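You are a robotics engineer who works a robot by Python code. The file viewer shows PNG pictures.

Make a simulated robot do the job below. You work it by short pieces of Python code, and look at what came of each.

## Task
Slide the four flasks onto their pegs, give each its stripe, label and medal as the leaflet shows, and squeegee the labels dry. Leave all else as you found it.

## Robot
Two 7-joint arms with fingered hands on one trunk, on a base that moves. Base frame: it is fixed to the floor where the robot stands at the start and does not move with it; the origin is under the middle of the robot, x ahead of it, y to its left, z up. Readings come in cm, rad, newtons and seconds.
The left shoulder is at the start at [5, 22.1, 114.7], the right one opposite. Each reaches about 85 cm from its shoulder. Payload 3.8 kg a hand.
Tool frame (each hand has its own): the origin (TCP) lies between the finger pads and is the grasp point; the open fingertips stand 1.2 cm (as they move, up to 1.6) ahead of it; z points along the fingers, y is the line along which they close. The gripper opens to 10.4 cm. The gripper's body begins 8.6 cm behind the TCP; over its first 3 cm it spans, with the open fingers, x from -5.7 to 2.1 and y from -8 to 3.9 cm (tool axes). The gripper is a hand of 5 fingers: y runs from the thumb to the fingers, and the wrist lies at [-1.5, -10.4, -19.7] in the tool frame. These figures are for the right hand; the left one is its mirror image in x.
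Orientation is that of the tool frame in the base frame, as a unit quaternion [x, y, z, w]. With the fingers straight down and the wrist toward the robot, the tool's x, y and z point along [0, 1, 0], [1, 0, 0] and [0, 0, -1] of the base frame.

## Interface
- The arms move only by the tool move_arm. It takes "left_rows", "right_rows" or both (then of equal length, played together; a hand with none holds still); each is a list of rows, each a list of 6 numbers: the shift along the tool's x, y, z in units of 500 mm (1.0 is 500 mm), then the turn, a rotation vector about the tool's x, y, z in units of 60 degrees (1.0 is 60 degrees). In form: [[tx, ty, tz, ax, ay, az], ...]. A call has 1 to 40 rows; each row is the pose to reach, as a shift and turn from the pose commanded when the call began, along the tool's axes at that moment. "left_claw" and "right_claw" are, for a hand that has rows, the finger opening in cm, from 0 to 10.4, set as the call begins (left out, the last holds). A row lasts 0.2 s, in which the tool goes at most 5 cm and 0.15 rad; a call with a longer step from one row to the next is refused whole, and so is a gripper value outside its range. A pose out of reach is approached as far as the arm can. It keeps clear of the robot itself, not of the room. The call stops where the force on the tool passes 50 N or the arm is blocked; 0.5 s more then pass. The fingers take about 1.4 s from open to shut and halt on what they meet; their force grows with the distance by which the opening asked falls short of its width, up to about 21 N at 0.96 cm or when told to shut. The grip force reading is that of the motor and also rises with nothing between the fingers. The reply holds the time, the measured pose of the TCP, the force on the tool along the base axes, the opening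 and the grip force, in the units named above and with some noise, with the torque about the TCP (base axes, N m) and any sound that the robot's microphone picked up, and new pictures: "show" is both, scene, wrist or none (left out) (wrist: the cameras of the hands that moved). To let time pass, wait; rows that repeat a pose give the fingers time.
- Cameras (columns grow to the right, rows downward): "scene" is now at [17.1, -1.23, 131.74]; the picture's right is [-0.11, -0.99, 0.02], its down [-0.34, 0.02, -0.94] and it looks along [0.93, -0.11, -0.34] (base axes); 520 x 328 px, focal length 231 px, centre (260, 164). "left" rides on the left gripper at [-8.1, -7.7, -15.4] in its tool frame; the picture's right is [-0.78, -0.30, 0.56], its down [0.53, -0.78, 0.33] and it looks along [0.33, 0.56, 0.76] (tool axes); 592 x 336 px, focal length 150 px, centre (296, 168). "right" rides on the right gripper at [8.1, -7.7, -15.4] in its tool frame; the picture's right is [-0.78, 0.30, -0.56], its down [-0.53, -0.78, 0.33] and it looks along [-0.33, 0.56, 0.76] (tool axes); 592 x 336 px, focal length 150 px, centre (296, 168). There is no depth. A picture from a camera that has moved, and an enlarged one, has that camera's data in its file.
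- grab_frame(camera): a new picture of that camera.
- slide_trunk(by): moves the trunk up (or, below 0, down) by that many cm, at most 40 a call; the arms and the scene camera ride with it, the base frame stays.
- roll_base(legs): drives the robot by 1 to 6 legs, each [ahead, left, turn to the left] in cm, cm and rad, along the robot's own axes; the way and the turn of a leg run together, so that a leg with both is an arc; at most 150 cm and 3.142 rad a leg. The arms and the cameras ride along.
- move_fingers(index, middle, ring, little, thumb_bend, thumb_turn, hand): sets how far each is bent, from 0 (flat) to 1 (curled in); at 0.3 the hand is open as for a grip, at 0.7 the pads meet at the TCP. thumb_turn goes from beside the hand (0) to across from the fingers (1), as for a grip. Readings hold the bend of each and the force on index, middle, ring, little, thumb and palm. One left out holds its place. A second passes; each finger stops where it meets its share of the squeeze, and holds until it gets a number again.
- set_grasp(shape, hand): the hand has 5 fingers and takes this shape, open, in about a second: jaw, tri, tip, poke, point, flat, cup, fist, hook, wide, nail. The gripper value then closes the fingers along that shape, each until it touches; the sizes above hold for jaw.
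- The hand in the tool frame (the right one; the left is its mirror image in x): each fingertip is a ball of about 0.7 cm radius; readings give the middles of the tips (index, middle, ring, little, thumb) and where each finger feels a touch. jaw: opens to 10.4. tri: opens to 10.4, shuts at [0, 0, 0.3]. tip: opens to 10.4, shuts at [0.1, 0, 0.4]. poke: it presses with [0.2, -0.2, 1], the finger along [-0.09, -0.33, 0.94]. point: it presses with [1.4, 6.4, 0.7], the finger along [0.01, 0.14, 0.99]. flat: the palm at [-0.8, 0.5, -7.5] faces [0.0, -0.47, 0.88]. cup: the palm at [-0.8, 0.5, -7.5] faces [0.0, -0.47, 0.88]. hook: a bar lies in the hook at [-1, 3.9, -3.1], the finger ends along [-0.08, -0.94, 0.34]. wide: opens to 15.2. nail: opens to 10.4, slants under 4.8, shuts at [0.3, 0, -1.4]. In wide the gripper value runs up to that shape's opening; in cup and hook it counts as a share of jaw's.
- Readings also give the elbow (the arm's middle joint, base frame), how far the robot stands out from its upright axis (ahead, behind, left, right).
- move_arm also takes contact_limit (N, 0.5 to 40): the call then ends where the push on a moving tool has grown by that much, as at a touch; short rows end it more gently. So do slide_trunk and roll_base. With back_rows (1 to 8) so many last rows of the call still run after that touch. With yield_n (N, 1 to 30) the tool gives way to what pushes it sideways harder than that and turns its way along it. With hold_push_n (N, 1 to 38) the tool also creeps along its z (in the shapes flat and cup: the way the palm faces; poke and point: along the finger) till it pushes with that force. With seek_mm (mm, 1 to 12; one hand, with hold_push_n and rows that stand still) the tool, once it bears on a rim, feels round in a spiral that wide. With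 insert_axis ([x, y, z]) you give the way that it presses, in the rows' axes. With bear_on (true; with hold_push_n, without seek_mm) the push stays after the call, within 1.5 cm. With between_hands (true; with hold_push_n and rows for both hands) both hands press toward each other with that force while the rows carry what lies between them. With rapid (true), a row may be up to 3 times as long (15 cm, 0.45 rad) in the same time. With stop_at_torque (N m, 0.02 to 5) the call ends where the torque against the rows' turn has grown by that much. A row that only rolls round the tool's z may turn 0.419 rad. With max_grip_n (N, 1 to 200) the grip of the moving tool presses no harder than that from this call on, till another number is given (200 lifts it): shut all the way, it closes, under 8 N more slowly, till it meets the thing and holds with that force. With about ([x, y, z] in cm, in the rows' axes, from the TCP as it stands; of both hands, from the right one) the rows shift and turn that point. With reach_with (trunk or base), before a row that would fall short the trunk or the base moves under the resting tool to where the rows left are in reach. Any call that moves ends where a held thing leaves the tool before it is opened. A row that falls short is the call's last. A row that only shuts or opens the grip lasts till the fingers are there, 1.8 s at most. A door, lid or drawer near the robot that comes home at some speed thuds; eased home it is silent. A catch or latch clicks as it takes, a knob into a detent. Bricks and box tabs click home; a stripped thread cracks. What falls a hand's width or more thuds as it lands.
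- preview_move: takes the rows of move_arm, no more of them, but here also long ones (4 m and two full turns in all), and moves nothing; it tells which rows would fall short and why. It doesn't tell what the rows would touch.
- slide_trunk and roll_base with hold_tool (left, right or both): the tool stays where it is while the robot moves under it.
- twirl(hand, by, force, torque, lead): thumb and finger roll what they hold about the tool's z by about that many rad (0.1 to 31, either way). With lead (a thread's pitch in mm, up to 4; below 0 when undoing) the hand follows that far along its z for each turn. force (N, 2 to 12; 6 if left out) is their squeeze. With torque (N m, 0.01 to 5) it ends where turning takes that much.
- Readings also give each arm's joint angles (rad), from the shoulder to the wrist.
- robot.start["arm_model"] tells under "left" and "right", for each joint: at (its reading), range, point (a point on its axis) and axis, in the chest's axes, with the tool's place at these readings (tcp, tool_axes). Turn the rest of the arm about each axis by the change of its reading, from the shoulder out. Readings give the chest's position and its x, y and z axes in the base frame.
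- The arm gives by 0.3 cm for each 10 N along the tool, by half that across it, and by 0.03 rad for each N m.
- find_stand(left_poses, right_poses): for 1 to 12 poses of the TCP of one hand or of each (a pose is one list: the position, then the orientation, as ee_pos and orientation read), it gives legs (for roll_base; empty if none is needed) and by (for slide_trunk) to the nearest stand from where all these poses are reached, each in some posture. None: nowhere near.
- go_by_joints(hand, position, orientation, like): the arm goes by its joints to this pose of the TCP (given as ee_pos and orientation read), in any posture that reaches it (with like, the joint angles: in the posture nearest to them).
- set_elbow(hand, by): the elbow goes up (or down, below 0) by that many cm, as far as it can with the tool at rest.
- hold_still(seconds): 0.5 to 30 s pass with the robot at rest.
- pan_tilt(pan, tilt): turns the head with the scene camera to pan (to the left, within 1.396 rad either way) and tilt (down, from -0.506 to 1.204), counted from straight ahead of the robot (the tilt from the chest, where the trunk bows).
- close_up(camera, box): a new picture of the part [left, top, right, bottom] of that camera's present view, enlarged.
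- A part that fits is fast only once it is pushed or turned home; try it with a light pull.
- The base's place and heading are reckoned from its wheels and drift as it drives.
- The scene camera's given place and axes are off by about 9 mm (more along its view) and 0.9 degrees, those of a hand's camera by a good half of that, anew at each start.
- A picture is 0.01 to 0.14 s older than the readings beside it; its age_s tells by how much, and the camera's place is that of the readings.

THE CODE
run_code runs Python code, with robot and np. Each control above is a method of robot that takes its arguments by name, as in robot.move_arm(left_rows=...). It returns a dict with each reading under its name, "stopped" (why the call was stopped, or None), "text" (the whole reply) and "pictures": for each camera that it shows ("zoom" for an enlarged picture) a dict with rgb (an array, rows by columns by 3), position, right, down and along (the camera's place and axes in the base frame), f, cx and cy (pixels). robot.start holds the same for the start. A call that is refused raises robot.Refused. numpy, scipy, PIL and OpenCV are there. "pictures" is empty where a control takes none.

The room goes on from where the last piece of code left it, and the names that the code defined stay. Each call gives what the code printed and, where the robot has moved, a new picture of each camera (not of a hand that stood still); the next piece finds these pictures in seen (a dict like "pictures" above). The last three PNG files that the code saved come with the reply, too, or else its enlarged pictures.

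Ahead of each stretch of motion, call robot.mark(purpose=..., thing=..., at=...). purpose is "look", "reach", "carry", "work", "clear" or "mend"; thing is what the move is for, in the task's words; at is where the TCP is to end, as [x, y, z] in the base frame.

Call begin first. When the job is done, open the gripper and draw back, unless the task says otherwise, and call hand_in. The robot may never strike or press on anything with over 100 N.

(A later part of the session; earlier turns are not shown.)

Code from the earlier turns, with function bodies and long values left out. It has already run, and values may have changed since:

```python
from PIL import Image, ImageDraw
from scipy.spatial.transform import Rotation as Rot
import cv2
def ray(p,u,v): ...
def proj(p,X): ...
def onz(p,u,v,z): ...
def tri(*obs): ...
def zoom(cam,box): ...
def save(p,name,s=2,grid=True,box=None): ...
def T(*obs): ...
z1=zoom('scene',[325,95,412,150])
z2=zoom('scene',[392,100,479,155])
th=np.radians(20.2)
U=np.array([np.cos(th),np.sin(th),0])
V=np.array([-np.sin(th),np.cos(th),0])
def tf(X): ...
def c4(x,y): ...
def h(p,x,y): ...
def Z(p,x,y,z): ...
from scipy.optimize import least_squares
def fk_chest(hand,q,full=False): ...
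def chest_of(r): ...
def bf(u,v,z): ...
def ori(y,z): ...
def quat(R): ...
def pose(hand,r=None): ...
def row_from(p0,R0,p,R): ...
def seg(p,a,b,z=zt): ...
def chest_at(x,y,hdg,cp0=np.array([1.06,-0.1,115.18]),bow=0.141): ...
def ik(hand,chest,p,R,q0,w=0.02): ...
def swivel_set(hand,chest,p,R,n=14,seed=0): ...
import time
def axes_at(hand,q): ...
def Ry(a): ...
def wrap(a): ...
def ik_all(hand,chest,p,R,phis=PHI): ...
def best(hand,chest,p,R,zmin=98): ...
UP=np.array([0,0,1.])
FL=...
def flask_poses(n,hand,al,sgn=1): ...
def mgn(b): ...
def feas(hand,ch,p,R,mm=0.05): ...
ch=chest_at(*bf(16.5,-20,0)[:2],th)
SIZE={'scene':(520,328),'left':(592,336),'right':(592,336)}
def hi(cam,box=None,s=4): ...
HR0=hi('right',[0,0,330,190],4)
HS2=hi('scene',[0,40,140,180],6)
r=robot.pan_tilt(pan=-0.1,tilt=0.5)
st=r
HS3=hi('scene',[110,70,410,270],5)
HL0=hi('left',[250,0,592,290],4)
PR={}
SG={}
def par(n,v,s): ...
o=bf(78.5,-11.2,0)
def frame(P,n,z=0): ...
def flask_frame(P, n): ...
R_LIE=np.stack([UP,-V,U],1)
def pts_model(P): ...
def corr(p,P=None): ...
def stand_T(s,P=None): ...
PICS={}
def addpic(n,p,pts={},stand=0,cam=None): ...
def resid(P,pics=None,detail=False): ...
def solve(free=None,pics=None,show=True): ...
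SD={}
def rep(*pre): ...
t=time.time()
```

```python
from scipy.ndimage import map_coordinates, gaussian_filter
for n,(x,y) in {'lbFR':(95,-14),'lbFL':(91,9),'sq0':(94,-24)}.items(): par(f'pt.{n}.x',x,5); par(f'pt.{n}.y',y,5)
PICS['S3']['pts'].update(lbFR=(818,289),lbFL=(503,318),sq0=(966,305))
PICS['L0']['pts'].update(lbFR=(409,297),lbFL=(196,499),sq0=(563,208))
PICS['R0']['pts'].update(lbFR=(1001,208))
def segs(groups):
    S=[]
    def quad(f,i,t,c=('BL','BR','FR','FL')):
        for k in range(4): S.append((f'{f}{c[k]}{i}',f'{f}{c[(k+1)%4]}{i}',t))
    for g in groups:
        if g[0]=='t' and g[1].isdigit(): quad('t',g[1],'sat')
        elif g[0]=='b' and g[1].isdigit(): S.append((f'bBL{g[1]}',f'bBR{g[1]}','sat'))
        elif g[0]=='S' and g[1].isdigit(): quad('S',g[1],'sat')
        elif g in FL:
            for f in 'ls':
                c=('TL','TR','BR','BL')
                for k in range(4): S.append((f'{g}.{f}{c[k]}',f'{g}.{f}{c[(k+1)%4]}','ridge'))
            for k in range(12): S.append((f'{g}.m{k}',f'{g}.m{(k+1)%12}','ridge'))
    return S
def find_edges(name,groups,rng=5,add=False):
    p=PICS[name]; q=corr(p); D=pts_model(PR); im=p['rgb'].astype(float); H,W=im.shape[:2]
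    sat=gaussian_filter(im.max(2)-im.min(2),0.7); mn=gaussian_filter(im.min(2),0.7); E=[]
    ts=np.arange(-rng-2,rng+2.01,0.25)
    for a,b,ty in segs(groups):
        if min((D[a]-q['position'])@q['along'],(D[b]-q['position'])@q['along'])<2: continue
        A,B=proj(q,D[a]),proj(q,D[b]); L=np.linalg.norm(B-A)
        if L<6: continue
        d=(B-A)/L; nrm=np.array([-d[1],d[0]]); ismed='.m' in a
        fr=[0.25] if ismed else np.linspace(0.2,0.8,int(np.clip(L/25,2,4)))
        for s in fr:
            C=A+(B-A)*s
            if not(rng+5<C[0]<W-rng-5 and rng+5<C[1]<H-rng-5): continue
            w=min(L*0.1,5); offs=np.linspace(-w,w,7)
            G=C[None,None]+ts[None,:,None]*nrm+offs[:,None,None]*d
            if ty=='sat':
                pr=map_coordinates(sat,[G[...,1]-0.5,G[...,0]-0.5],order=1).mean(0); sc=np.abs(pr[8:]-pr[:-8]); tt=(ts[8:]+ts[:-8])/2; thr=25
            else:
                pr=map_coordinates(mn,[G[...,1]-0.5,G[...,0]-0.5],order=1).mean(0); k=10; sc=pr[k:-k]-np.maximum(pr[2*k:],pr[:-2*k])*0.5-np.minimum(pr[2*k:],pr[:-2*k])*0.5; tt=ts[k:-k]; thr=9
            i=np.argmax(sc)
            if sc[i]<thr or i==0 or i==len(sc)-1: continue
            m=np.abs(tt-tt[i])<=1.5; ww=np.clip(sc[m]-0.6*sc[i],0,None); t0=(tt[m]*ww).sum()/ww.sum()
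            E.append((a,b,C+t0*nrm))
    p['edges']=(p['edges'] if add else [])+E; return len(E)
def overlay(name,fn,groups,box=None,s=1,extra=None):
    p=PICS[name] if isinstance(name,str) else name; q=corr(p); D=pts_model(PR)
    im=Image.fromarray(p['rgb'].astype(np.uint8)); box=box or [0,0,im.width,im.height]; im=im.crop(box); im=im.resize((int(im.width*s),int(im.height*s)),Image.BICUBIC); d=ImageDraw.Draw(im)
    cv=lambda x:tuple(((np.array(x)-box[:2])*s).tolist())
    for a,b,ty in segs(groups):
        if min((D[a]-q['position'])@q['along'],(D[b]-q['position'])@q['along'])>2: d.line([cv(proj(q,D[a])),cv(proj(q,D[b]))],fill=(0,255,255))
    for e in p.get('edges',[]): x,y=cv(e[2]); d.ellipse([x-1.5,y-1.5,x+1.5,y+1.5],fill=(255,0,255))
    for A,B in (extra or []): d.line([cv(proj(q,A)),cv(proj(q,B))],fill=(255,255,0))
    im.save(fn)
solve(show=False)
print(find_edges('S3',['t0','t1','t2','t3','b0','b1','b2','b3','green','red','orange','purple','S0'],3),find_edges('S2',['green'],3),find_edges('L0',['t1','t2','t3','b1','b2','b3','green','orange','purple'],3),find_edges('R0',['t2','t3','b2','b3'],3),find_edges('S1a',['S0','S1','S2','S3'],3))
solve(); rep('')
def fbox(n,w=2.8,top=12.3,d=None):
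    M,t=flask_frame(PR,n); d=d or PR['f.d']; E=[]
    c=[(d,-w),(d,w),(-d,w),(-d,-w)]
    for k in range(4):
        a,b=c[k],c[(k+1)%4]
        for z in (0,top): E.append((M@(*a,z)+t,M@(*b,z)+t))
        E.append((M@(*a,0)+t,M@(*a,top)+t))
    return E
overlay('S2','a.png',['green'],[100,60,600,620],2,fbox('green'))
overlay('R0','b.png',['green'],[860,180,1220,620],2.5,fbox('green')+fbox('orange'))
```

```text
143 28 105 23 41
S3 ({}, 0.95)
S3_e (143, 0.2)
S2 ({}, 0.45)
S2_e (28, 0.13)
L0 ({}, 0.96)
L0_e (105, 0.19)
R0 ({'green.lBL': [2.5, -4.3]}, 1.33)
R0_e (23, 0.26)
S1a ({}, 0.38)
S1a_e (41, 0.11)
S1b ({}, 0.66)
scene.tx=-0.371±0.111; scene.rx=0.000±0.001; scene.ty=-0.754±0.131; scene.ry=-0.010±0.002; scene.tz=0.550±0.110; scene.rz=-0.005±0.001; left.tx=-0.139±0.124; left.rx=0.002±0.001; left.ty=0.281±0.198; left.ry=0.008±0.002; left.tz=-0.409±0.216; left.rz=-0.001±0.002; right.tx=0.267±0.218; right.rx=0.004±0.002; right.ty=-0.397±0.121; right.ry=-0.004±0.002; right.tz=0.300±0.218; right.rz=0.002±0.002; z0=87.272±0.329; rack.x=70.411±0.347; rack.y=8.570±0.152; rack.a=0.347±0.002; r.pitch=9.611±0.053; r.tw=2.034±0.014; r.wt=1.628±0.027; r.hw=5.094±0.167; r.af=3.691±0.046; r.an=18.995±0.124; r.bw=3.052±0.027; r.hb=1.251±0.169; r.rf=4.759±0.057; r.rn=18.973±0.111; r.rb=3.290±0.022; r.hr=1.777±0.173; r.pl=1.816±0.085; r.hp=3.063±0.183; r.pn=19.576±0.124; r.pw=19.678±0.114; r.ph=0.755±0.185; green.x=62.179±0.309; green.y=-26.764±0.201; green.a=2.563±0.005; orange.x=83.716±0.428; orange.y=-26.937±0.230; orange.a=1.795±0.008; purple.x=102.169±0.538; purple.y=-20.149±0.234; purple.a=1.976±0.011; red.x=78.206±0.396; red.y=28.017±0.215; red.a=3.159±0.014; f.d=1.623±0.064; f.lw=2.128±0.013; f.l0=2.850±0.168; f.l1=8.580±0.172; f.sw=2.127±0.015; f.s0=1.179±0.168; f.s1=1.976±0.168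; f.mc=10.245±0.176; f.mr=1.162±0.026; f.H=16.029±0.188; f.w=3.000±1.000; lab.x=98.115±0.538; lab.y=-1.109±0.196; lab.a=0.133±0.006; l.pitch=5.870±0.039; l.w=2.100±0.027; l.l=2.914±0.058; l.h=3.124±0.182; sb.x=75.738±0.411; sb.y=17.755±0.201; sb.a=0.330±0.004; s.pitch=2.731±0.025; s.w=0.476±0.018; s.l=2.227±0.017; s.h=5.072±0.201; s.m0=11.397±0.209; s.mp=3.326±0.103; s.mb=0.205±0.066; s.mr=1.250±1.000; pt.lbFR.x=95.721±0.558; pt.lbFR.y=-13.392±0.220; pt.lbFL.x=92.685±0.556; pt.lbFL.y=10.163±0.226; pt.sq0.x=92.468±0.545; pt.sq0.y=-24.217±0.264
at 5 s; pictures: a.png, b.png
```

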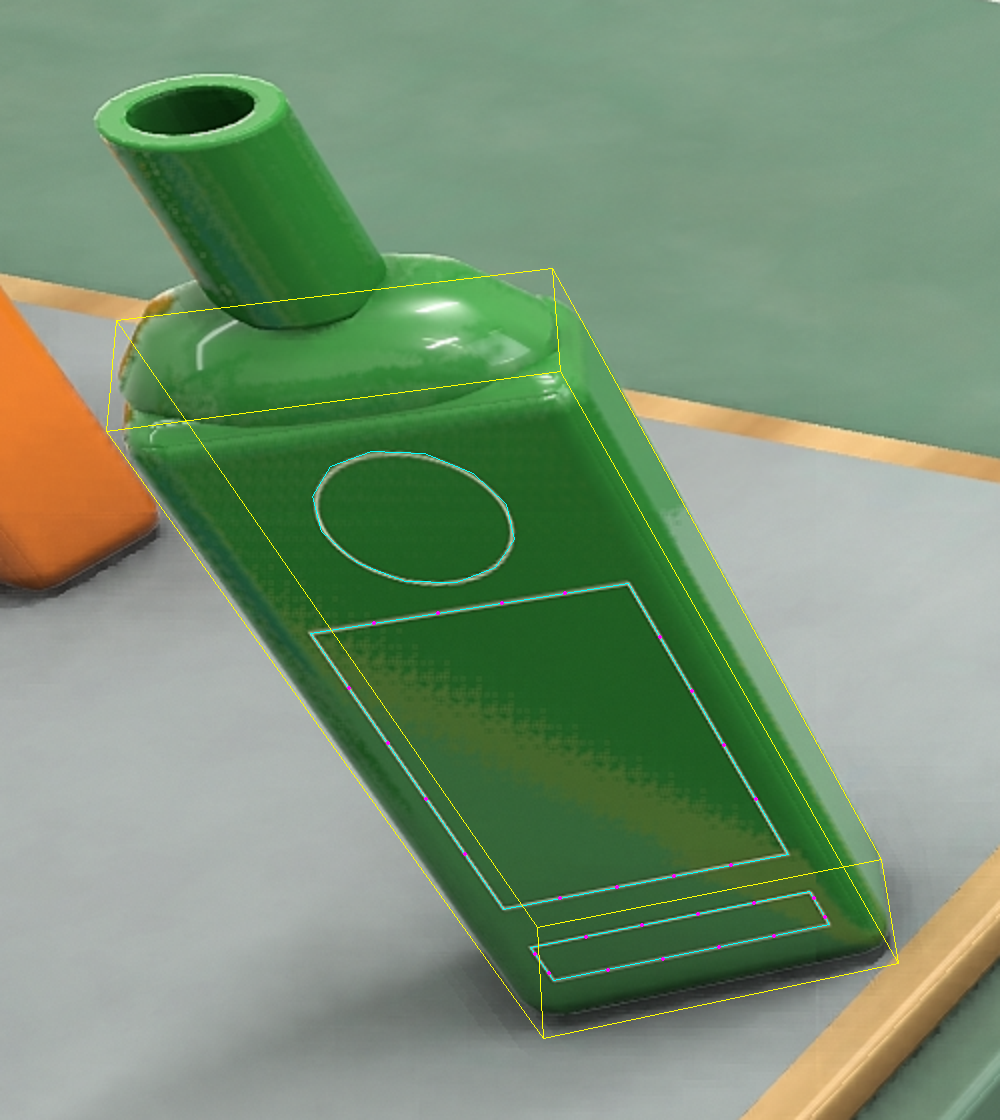

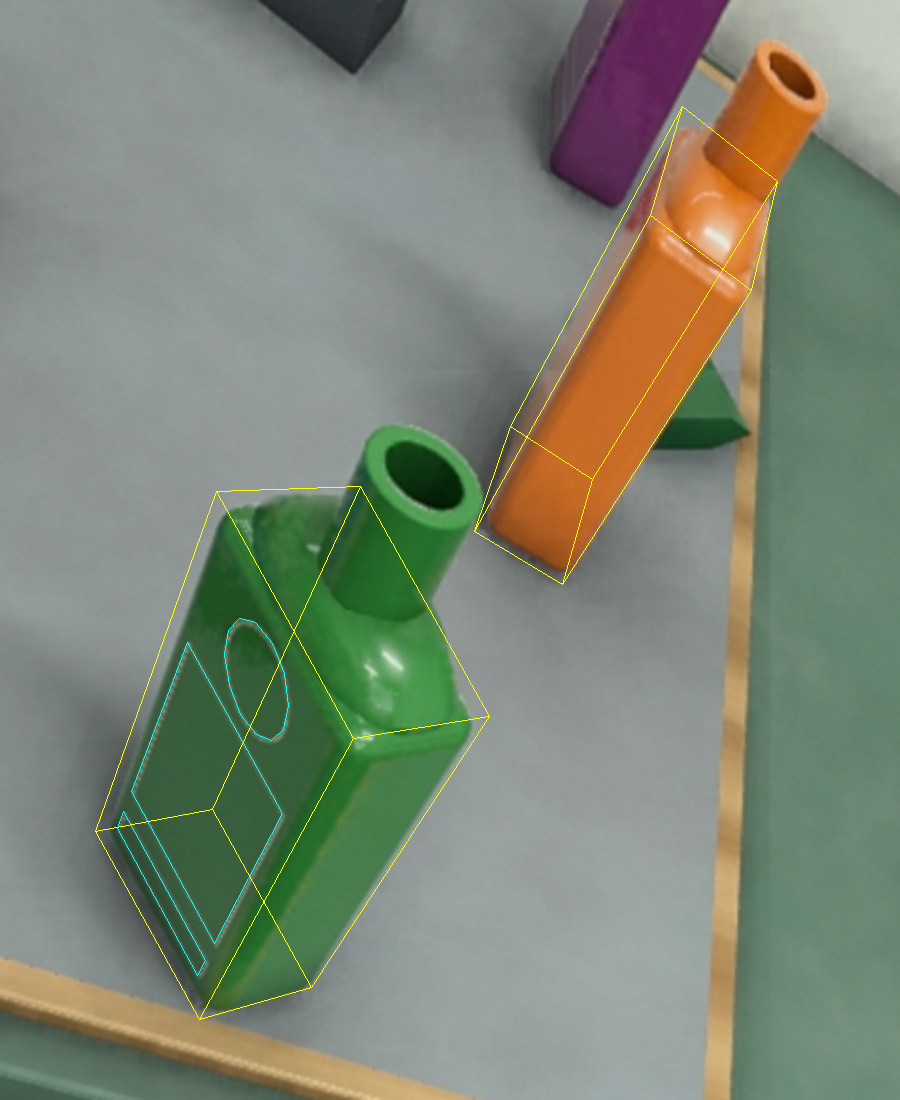

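```python
from scipy.spatial.transform import Slerp
STAND=0
def wpose(hand,r=None):
    p,R=pose(hand,r or st); M,t=stand_T(STAND); return M@p+t,M@R
def to_odo(p):
    M,t=stand_T(STAND); return M.T@(np.array(p)-t)
def rack_axes():
    M,t=frame(PR,'rack'); return M[:,0],M[:,1],t
def rk(a,b,h): A,B,t=rack_axes(); return t+A*a+B*b+UP*h
def to_rk(X): A,B,t=rack_axes(); d=np.array(X)-t; return np.array([d@A,d@B,d@UP])
def dense(way,blend=4.0,n=60):
    """polyline through poses with rounded corners; way: [(p,R[,blend])]"""
    P=np.array([w[0] for w in way],float); Rs=Rot.from_matrix(np.array([w[1] for w in way]))
    L=np.array([max(np.linalg.norm(P[i+1]-P[i]),30*(Rs[i].inv()*Rs[i+1]).magnitude(),1e-3) for i in range(len(P)-1)])
    S=np.concatenate([[0],np.cumsum(L)]); sl=Slerp(S,Rs)
    at=lambda s:(np.array([np.interp(s,S,P[:,k]) for k in range(3)]),sl(np.clip(s,0,S[-1])))
    out=[]
    for s in np.linspace(0,S[-1],max(int(S[-1]/0.1),20)):
        p,R=at(s)
        for i in range(1,len(P)-1):
            b=min(way[i][2] if len(way[i])>2 else blend,L[i-1]*0.5,L[i]*0.5)
            if abs(s-S[i])<b:
                u=(s-S[i]+b)/(2*b); (pa,Ra),(pb,Rb)=at(S[i]-b),at(S[i]+b)
                p=(1-u)**2*pa+2*u*(1-u)*P[i]+u*u*pb
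                R=Rs[i]*Rot.from_rotvec((1-u)**2*(Rs[i].inv()*Ra).as_rotvec()+u*u*(Rs[i].inv()*Rb).as_rotvec())
        out.append((p,R))
    return out
def sample(way,v=3.6,w=0.125,blend=4.0,v0=0.35,v1=0.25):
    D=dense(way,blend); P=np.array([d[0] for d in D]); Rs=Rot.concatenate([d[1] for d in D])
    c=np.maximum(np.linalg.norm(np.diff(P,axis=0),axis=1)/v,(Rs[:-1].inv()*Rs[1:]).magnitude()/w)+1e-9; S=np.concatenate([[0],np.cumsum(c)])
    sm=(S[1:]+S[:-1])/2; sp=np.minimum(1,np.minimum(np.sqrt(v0**2+0.6*sm),np.sqrt(v1**2+0.45*(S[-1]-sm))))
    Tt=np.concatenate([[0],np.cumsum(c/sp)]); n=max(int(np.ceil(Tt[-1])),1); ts=np.linspace(0,Tt[-1],n+1)[1:]
    sl=Slerp(Tt,Rs)
    return [(np.array([np.interp(t,Tt,P[:,k]) for k in range(3)]),sl(min(t,Tt[-1])).as_matrix()) for t in ts]
def plan(hand,way,**kw):
    p0,R0_=wpose(hand); ps=sample([(p0,R0_)]+list(way),**kw); return ps,[[float(x) for x in row_from(p0,R0_,p,R)] for p,R in ps]
LOG=[]
def brief(r,hand):
    p,R=wpose(hand,r)
    print(f"t={r['clock']} stop={r['stopped']} {hand} rk={to_rk(p).round(2)} F={r[hand+'_wrist_force']} T={r[hand+'_wrist_torque']} w={r[hand+'_grip_width']} gf={r[hand+'_gripper_force']} ff={r[hand+'_finger forces']} el={tf(stand_T(STAND)[0]@np.array(r[hand+'_elbow'])).round()} q={r[hand+'_joint angles']}")
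    known=('clock','left_','right_','trunk travel','robot x','stands out','chest','head pan')
    for l in r['text'].split('\n'):
        if not l.startswith(known) or 'touch' in l or 'mean' in l: print('   |',l)
def mv(hand,way,purpose=None,thing=None,claw=None,v=3.6,w=0.125,blend=4.0,extra=0,v0=0.35,v1=0.25,**kw):
    global st
    ps,rows=plan(hand,way,v=v,w=w,blend=blend,v0=v0,v1=v1); rows+= [rows[-1]]*extra
    assert len(rows)<=40,len(rows)
    if purpose: robot.mark(purpose=purpose,thing=thing,at=[float(x) for x in to_odo(ps[-1][0]).round(1)])
    a={hand+'_rows':rows}; a.update(kw)
    if claw is not None: a[hand+'_claw']=float(claw)
    st=robot.move_arm(**a); LOG.append(st); brief(st,hand)
    p,R=wpose(hand); print('   rows',len(rows),'err',(to_rk(p)-to_rk(ps[-1][0])).round(2),Rot.from_matrix(R@ps[-1][1].T).as_rotvec().round(3))
    return st
def pv(hand,way,**kw):
    ps,rows=plan(hand,way,**kw); print(len(rows),'rows:',robot.preview_move(**{hand+'_rows':rows[:40]})['text'].split('\n')[0]); return ps
def hand_spheres(hand,op):
    S=[]; o=op/2+0.75
    for x,z in ((0.6,0.4),(-1.1,0.4),(-2.8,0),(-4.3,-1.6)):
        S+=[(x,o,z,0.8),(x,min(o+0.8,6.3),z-2,1.05),(x,min(o+1.2,6.3),z-4,1.15),(x,4.3,-6.5,1.3)]
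    S+=[(0,-o,0.3,0.85),(0,-min(o+0.5,5.8),-2,1.1),(0,-min(o+0.8,5.5),-4.5,1.3),(0,-4.5,-7.5,2.0)]
    for x in (0.2,-3.7):
        for y in (2,-2,-6): S.append((x,y,-10.3,2.2))
    S+=[(-1.5,-5.5,-13.5,4.2),(-1.5,-8,-16.5,4.4),(-1.5,-10.4,-19.7,4.8),(8.6,-8.3,-16.4,3.0),(5,-9,-17.5,2)]
    S=np.array(S,float)
    if hand=='left': S[:,0]*=-1
    return S
def boxes():
    B={}; M,t=frame(PR,'rack'); z0=PR['z0']
    B['table']=(M,t+M@[4,0,-2],np.array([30.5,90,2.])); B['wall']=(M,t+M@[39,0,30],np.array([5,200,80.]))
    B['rackwall']=(M,t+M@[0.8,0,2.55],np.array([0.8,19.7,2.55])); B['beds']=(M,t+M@[-9.8,0,0.9],np.array([9.8,19.7,0.9]))
    Ml,tl=frame(PR,'lab'); B['labels']=(Ml,tl+Ml@[-0.8,0,1.55],np.array([3.7,12,1.6]))
    Ms,ts=frame(PR,'sb'); B['stripes']=(Ms,ts+Ms@[10.5,-0.5,2.55],np.array([12.2,2.9,2.55]))
    for n in FL:
        Mf,tf_=flask_frame(PR,n); B[n]=(Mf,tf_+Mf@[0,0,6.5],np.array([1.62,2.8,6.5])); B[n+'neck']=(Mf,tf_+Mf@[0,0,14.5],np.array([1.05,1.05,1.55]))
    Mq=M@Rot.from_euler('x',-30,degrees=True).as_matrix(); B['leaflet']=(Mq,t+M@[1,22.5,0]+Mq@[0,0.3,15.5],np.array([20,0.6,16]))
    return B
def clear(hand,ps,op,skip=(),held=None,th_=3.0):
    S=hand_spheres(hand,op)
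    if held is not None: S=np.vstack([S,held])
    B=boxes(); res={}
    for i,(p,R) in enumerate(ps):
        X=p+S[:,:3]@R.T
        for n,(M,c,hs) in B.items():
            if any(n.startswith(s) for s in skip): continue
            d=np.abs((X-c)@M)-hs; dist=np.linalg.norm(np.maximum(d,0),axis=1)+np.minimum(d.max(1),0)-S[:,3]; j=np.argmin(dist)
            if dist[j]<res.get(n,(th_,))[0]: res[n]=(round(float(dist[j]),1),i,S[j,:3].round(1).tolist())
    print('clearance',res)
def grasp_pose(n,al,h,off=0.7):
    M,t=flask_frame(PR,n); al=np.radians(al)
    return t+M@[off,0,h], ori(-M[:,1],-M[:,0]*np.cos(al)-M[:,2]*np.sin(al))
pg,Rg=grasp_pose('green',20,6.0); print(pg,Rg)
p0,R0_=wpose('right')
pre=pg-Rg[:,2]*6
mid=(pg-Rg[:,2]*14+UP*2-Rg[:,1]*1.5, Slerp([0,1],Rot.from_matrix([R0_,Rg]))(0.8).as_matrix(),8)
way=[mid,(pre,Rg)]
ps=pv('right',way); clear('right',ps,10.4,th_=5)
clear('right',sample([(pre,Rg),(pg,Rg)]),9.5)
```

```text
[ 61.593 -26.381  93.272] [[-0.286  0.547  0.787]
 [ 0.187  0.837 -0.514]
 [-0.94  -0.    -0.342]]
15 rows: every row is in reach
clearance {'green': (4.1, 14, [-2.8, 6.0, 0.0])}
clearance {'green': (1.9, 3, [0.0, -5.5, 0.3])}
at 5 s; pictures: scene
```

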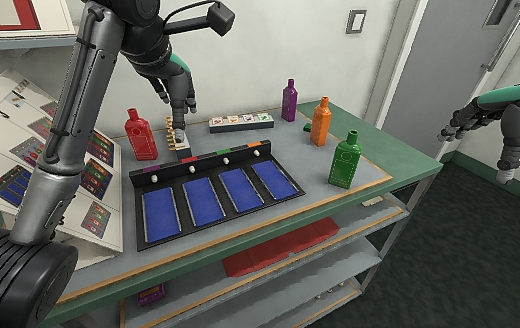

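```python
mv('right',way,'reach','green flask',claw=9.0)
HR1=hi('right',None,3); addpic('R1',HR1)
overlay('R1','a.png',['green','orange','purple','t3','b3'],s=0.8)
```

```text
t=8.7 stop=None right rk=[-23.65 -25.49   8.11] F=[0.2, -0.8, -0.8] T=[0.02, 0.03, -0.01] w=8.93 gf=0.1 ff=[0.1, 0.1, 0.0, 0.1, 0.1, 0.0] el=[  7. -48. 126.] q=[-0.728, 2.33, 0.396, 2.225, -0.133, -0.979, 0.946]
   | right joints allow a turn about the tool's z of: [1.047, -2.094]
   rows 15 err [-0.06 -0.14  0.06] [-0.001  0.004 -0.002]
at 9 s; pictures: scene, right, a.png
```

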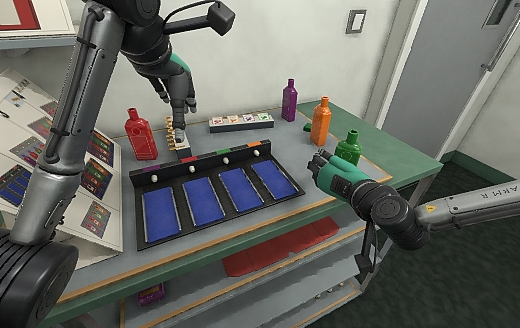

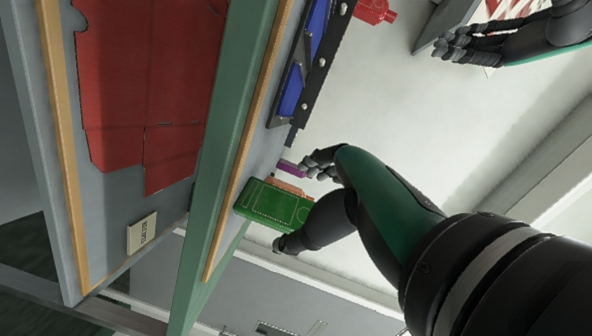

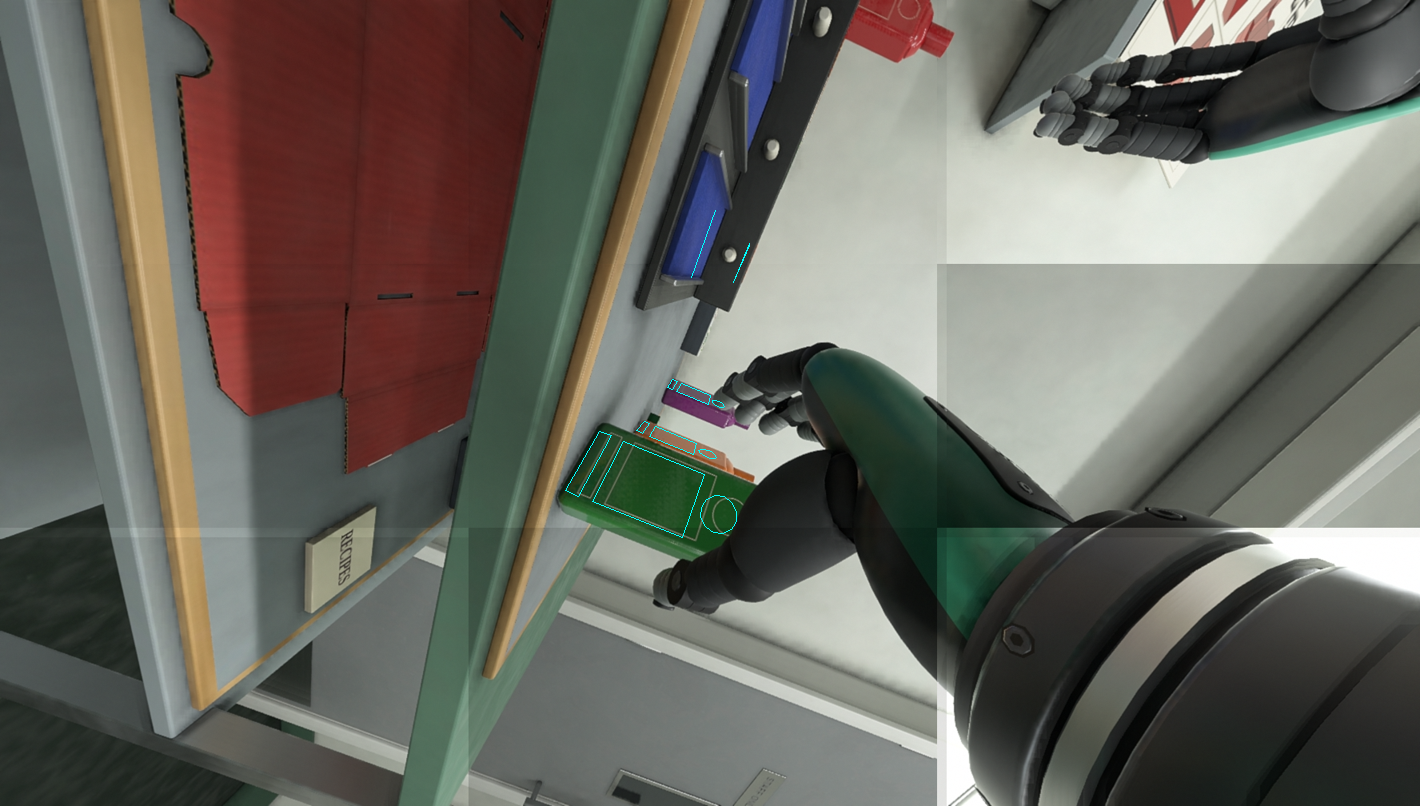

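```python
HR1b=hi('right',[220,150,330,240],6); addpic('R1b',HR1b); save(HR1b,'a.png',s=2)
HS4=hi('scene',[290,110,440,290],6); addpic('S4',HS4)
save(HR1,'b.png',s=3,box=[760,0,1120,460])
print(st['right_fingertips'])
```

```text
[[0.61, 5.19, 0.45], [-1.14, 5.21, 0.37], [-2.7, 5.26, -0.03], [-4.3, 5.32, -1.65], [-0.04, -5.28, 0.27]]
at 9 s; pictures: a.png, b.png
```

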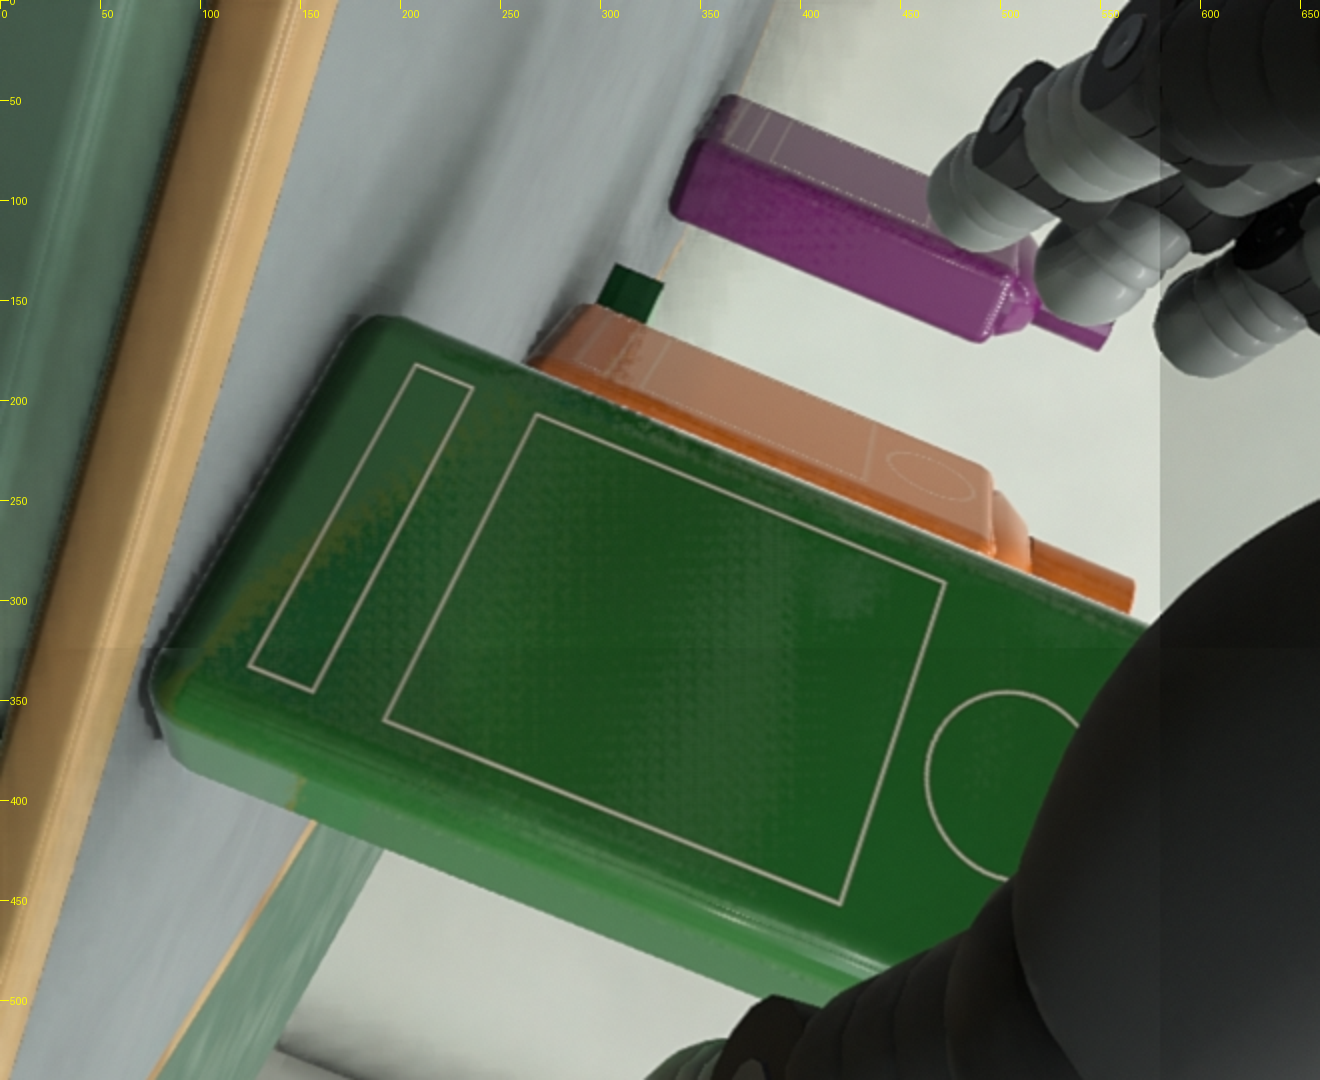

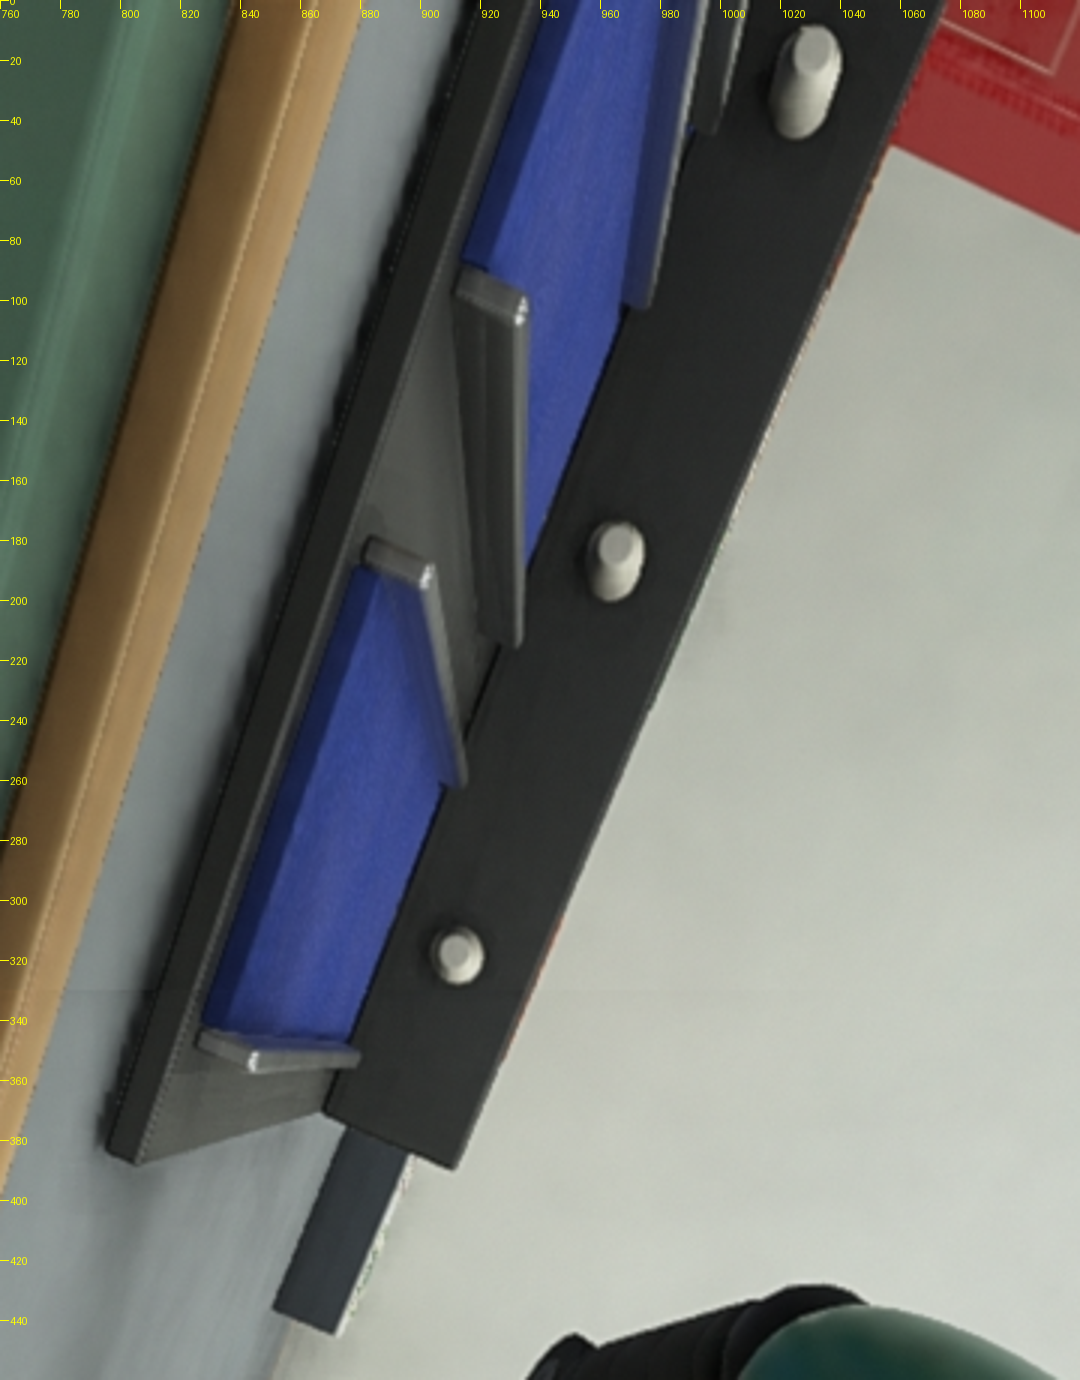

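```python
PICS['R1b']['pts']={k:(x/2,y/2) for k,(x,y) in {'green.lTL':(945,583),'green.lTR':(841,904),'green.lBL':(537,414),'green.lBR':(384,720),'green.sTL':(473,388),'green.sBL':(416,364),'green.sBR':(248,666),'green.sTR':(313,691),
 'purple.lBL':(792,121),'purple.lBR':(769,160),'orange.lTR':(866,482),'orange.mc':(931,476),'sq0':(616,263)}.items()}
PICS['R1']['pts']={k:(760+x/3,y/3) for k,(x,y) in {'peg3':(455,951),'peg2':(616,546),'peg1':(817,50),'plFR':(137,1166),'rFR3':(256,1062),'rFL3':(431,578),'rFR2':(526,314),'bFL3':(381,573),'bFR3':(232,1028),'bFR2':(490,269),'lbFR':(272,1307),'red.lTR':(1054,74)}.items()}
solve(show=False)
print(find_edges('R1b',['green'],4)); solve(); rep('scene','right','left','z0','rack','r.','green','f.')
p,R=wpose('right'); q=corr(PICS['R1b'])
print(proj(q,p+np.array(st['right_fingertips'])@R.T)*2)
```

```text
36
S3 ({}, 0.94)
S3_e (143, 0.2)
S2 ({}, 0.62)
S2_e (28, 0.11)
L0 ({}, 0.99)
L0_e (105, 0.2)
R0 ({'peg3': [0.9, 3.9], 'green.lTR': [-0.7, 3.8]}, 1.44)
R0_e (23, 0.32)
S1a ({}, 0.38)
S1a_e (41, 0.11)
S1b ({}, 0.66)
R1 ({}, 1.2)
R1b ({}, 0.47)
R1b_e (36, 0.13)
scene.tx=-0.280±0.083; scene.rx=-0.000±0.001; scene.ty=-0.818±0.063; scene.ry=-0.010±0.001; scene.tz=0.382±0.037; scene.rz=-0.004±0.001; left.tx=-0.035±0.088; left.rx=0.001±0.001; left.ty=0.545±0.058; left.ry=0.009±0.002; left.tz=-0.812±0.094; left.rz=0.000±0.001; right.tx=0.103±0.068; right.rx=0.005±0.002; right.ty=-0.380±0.071; right.ry=-0.008±0.001; right.tz=0.111±0.080; right.rz=0.001±0.001; z0=87.916±0.120; rack.x=69.658±0.099; rack.y=8.363±0.106; rack.a=0.347±0.001; r.pitch=9.493±0.016; r.tw=2.009±0.009; r.wt=1.607±0.025; r.hw=5.006±0.099; r.af=3.645±0.039; r.an=18.773±0.071; r.bw=3.015±0.019; r.hb=1.213±0.102; r.rf=4.690±0.047; r.rn=18.718±0.046; r.rb=3.253±0.014; r.hr=1.721±0.102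; r.pl=1.750±0.072; r.hp=2.925±0.111; r.pn=19.330±0.066; r.pw=19.451±0.047; r.ph=0.718±0.112; green.x=61.506±0.120; green.y=-26.555±0.067; green.a=2.562±0.004; f.d=1.581±0.060; f.lw=2.104±0.006; f.l0=2.756±0.096; f.l1=8.428±0.097; f.sw=2.104±0.008; f.s0=1.102±0.096; f.s1=1.885±0.096; f.mc=10.056±0.098; f.mr=1.142±0.011; f.H=15.788±0.103; f.w=3.000±1.000
[[ 973.003  195.216]
 [1085.59   267.799]
 [1199.631  320.025]
 [1386.224  344.899]
 [ 713.251 1130.89 ]]
at 9 s; pictures: none, as the robot has not moved
```

```python
pg,Rg=grasp_pose('green',20,6.0)
mv('right',[(pg,Rg)],'reach','green flask',claw=7.6,v=2.0)
st=robot.move_arm(right_rows=[[0]*6],right_claw=0); brief(st,'right'); print(st['right_fingertips'])
addpic('R2',hi('right',[170,100,350,290],4))
overlay('R2','a.png',['green'],s=1.5)
```

```text
t=10.0 stop=None right rk=[-19.84 -29.56   6.  ] F=[0.4, 0.4, -0.2] T=[0.0, 0.02, 0.02] w=7.53 gf=0.1 ff=[0.0, 0.0, 0.0, 0.1, 0.1, 0.1] el=[  7. -48. 125.] q=[-0.812, 2.323, 0.417, 2.051, -0.215, -0.867, 0.997]
   | right joints allow a turn about the tool's z of: [1.047, -0.524]
   rows 5 err [ 0.12 -0.05  0.  ] [-0.    -0.006  0.001]
t=11.7 stop=None right rk=[-19.88 -29.55   6.01] F=[0.4, -0.2, 0.2] T=[-0.06, 0.03, 0.03] w=4.98 gf=20.8 ff=[10.6, 5.1, 2.5, 1.6, 20.2, 0.0] el=[  7. -48. 125.] q=[-0.81, 2.323, 0.415, 2.053, -0.211, -0.867, 0.995]
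   | left_mean force: [0.13, 0.08, -0.07]
   | right_mean force: [-0.03, -0.05, 0.36]
   | right_touch: [[0.58, 2.94, 0.41], [-1.04, 2.88, 0.46], [-2.68, 2.74, 0.01], [-4.31, 2.84, -1.2], [-0.05, -2.89, 0.36]]
   | right joints allow a turn about the tool's z of: [1.047, -0.524]
[[0.57, 3.32, 0.42], [-1.04, 3.38, 0.37], [-2.86, 3.36, 0.01], [-4.25, 3.37, -1.15], [0.01, -3.42, 0.3]]
at 12 s; pictures: scene, right, a.png
```

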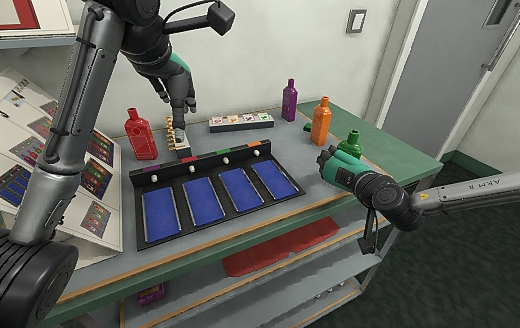

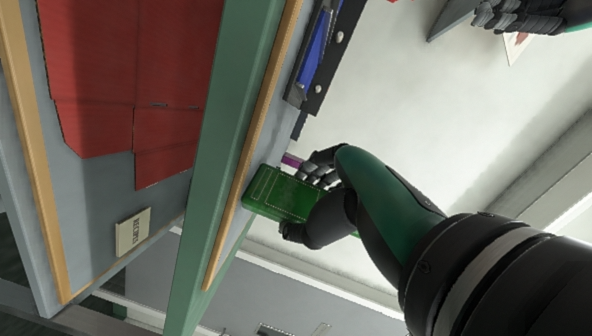

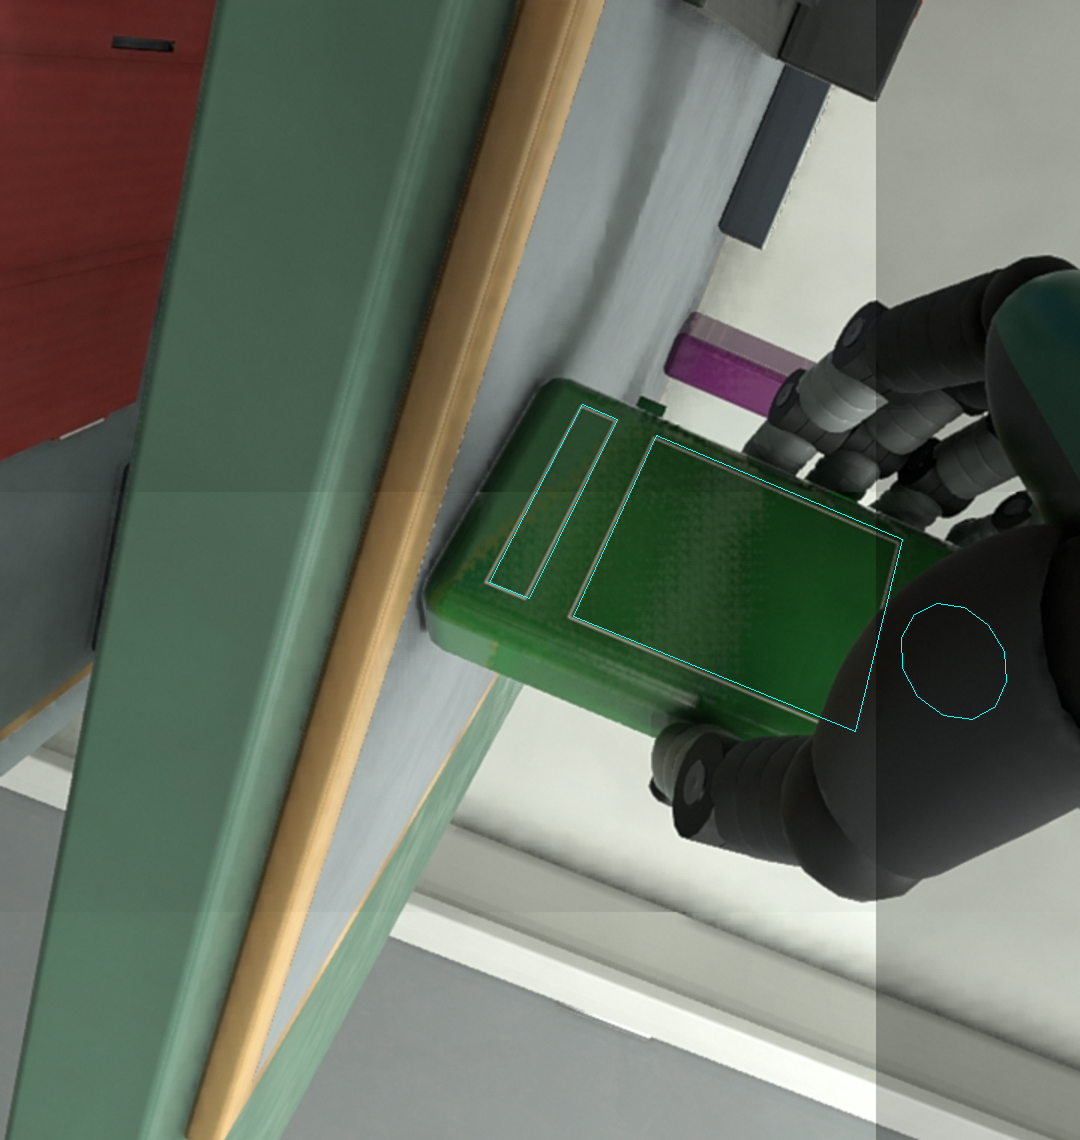

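```python
th=PR['rack.a']; U,V,RO=rack_axes(); print(tf(RO))
def fit_flask(p,M0,t0,rng=6,it=3):
    """6-dof pose of a flask from its outlines in picture p; start M0,t0"""
    q=corr(p); keep=dict(PR); x=np.concatenate([Rot.from_matrix(M0@R_LIE.T).as_rotvec(),t0]); x0=x.copy()
    names=['green.'+k for k in ('rx','ry','rz','px','py','pz')]; PICS['_']=dict(p,pts={},edges=[])
    try:
        for k in range(it):
            PR.update(zip(names,x)); n=find_edges('_',['green'],rng if k<it-1 else 3)
            def f(x):
                P=dict(PR);P.update(zip(names,x)); r=resid(P,['_']); return np.concatenate([r/np.sqrt(1+np.abs(r)),(x-x0)/np.array([.1,.1,.1,1,1,1])])
            s=least_squares(f,x); x=s.x
        PR.update(zip(names,x)); M,t=flask_frame(PR,'green'); print('fit',n,'rms',np.sqrt((s.fun[:-6]**2).mean()).round(2))
        overlay('_','fit.png',['green'])
    finally:
        PR.clear(); PR.update(keep); del PICS['_']
    return M,t
def in_hand(hand,M,t):
    p,R=wpose(hand); return R.T@M,R.T@(t-p)
M,t=fit_flask(PICS.pop('R2'),*flask_frame(PR,'green')); M0,t0=flask_frame(PR,'green'); print(M0.T@(t-t0),Rot.from_matrix(M0.T@M).as_rotvec())
IH=in_hand('right',M,t)
def tool_for(IH,M,t):
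    R=M@IH[0].T; return t-R@IH[1],R
def lying(i,a,h=0):
    return np.stack([UP,-V,U],1), rk(a-PR['f.H'],(1.5-i)*PR['r.pitch'],PR['r.hp']+h)
def held_spheres(IH):
    X=[(0,y,z,1.7) for y in (-1.3,1.3) for z in (1.3,4,7,10.5)]+[(0,0,15,1.1)]
    return np.array([list(IH[0]@np.array(x[:3])+IH[1])+[x[3]] for x in X])
BEDI={'purple':0,'red':1,'green':2,'orange':3}
for v0 in (-10,-15,-20):
    ch=chest_at(*bf(16.5,v0,0)[:2],th); print('---',v0)
    for n,al,hh in (('green',20,6),('orange',25,7),('purple',30,7),('red',30,7)):
        g=grasp_pose(n,al,hh); M,t=flask_frame(PR,n); ih=(g[1].T@M,g[1].T@(t-g[0]))
        if n!='green': print(n,'pick ',feas('right',ch,*g).split('\n')[0:2])
        print(n,'place',feas('right',ch,*tool_for(ih,*lying(BEDI[n],-1))).split('\n')[0])
```

```text
[ 68.352 -15.818  87.916]
fit 25 rms 0.06
[-0.103 -0.016 -0.054] [-0.011  0.001 -0.003]
--- -10
green place k0 [35,125] best 0.71@85 q=[ 1.5  0.9 -1.4  1.7  2.1 -1.3 -0.7] el=[ 41. -53. 110.]
orange pick  ['k0 [-25,120] best 0.57@10 q=[ 0.4  0.2 -0.   1.9 -0.8 -1.4 -0.5] el=[ 32. -37.  88.]', '     k1 [-25,35] best 0.42@0 q=[0.4 0.  0.  1.9 2.2 1.3 2.6] el=[ 33. -33.  87.]']
orange place k0 [45,120] best 0.55@90 q=[ 1.6  1.  -1.6  1.6  2.3 -1.5 -0.9] el=[ 39. -56. 112.]
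purple pick  ['k0 [-140,-135] best 0.08@-135 q=[ 2.  -0.3  2.4  1.1  2.3 -0.3  0.7] el=[ 49. -25. 120.]', '     k0 [-45,135] best 0.82@95 q=[ 1.6  0.7 -1.7  1.1  0.4 -1.2  0.4] el=[ 46. -48. 112.]']
purple place k0 [15,120] best 0.71@85 q=[ 1.5  0.3 -1.5  1.3  2.1 -1.3 -0.5] el=[ 50. -38. 109.]
red pick  ['k0 [5,155] best 0.60@90 q=[ 1.5  0.2 -1.6  1.5  0.3 -0.9  0.1] el=[ 50. -35. 109.]', '     k1 [100,155] best 0.21@145 q=[ 2.1 -0.1 -2.4  1.5 -2.6  0.7 -2.3] el=[ 49. -28. 125.]']
red place k0 [30,120] best 0.68@85 q=[ 1.5  0.6 -1.5  1.5  2.2 -1.3 -0.6] el=[ 47. -45. 109.]
--- -15
green place k0 [30,125] best 0.77@85 q=[ 1.5  0.8 -1.4  1.7  2.1 -1.2 -0.6] el=[ 44. -56. 110.]
orange pick  ['k0 [-20,125] best 0.49@10 q=[ 0.4  0.1 -0.2  1.9 -0.9 -1.5 -0.4] el=[ 33. -40.  88.]', '     k1 [-20,30] best 0.36@0 q=[ 0.4 -0.  -0.1  1.9  2.1  1.4  2.6] el=[ 33. -36.  87.]']
orange place k0 [40,120] best 0.61@90 q=[ 1.6  0.9 -1.6  1.6  2.3 -1.4 -0.9] el=[ 41. -59. 112.]
purple pick  ['k0 [-35,135] best 0.74@100 q=[ 1.7  0.6 -1.8  1.1  0.4 -1.3  0.4] el=[ 48. -50. 113.]', '     k1 [-35,25] best 0.30@-10 q=[ 1.  -0.1  0.1  1.1  2.2  1.   2.7] el=[ 45. -35.  97.]']
purple place k0 [5,120] best 0.55@90 q=[ 1.6  0.2 -1.6  1.2  2.2 -1.2 -0.5] el=[ 51. -39. 111.]
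red pick  ['k0 [15,160] best 0.43@90 q=[ 1.5  0.  -1.6  1.3  0.3 -0.9  0.1] el=[ 50. -35. 109.]', '     k1 [100,160] best 0.27@135 q=[ 2.  -0.1 -2.2  1.3 -2.6  0.7 -2.5] el=[ 49. -31. 121.]']
red place k0 [20,120] best 0.70@85 q=[ 1.5  0.4 -1.5  1.4  2.2 -1.3 -0.6] el=[ 49. -47. 109.]
--- -20
green place k0 [25,125] best 0.81@85 q=[ 1.5  0.6 -1.5  1.7  2.  -1.2 -0.6] el=[ 46. -57. 110.]
orange pick  ['k0 [-15,50] best 0.42@10 q=[ 0.5  0.1 -0.3  1.9 -1.  -1.6 -0.4] el=[ 34. -43.  88.]', '     k0 [100,135] best 0.21@125 q=[ 2.1  0.6 -2.4  1.9  0.8 -1.8  1. ] el=[ 45. -57. 123.]']
orange place k0 [35,120] best 0.64@85 q=[ 1.5  0.8 -1.4  1.6  2.2 -1.4 -0.7] el=[ 43. -62. 110.]
purple pick  ['k0 [-25,140] best 0.69@105 q=[ 1.7  0.5 -1.9  1.1  0.5 -1.3  0.5] el=[ 49. -53. 114.]', '     k1 [-25,15] best 0.23@-10 q=[ 1.  -0.2  0.1  1.1  2.1  1.1  2.8] el=[ 45. -37.  98.]']
purple place k0 [15,120] best 0.38@90 q=[ 1.6 -0.  -1.6  1.   2.2 -1.2 -0.5] el=[ 50. -38. 111.]
red pick  ['k0 [35,145] best 0.24@90 q=[ 1.5 -0.2 -1.6  1.1  0.3 -0.9  0.1] el=[ 49. -35. 109.]', '     k1 [100,145] best 0.20@115 q=[ 1.8 -0.2 -1.9  1.1 -2.6  0.8 -2.8] el=[ 50. -34. 115.]']
red place k0 [15,120] best 0.69@85 q=[ 1.5  0.3 -1.5  1.3  2.1 -1.3 -0.5] el=[ 50. -48. 109.]
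at 12 s; pictures: fit.png
```

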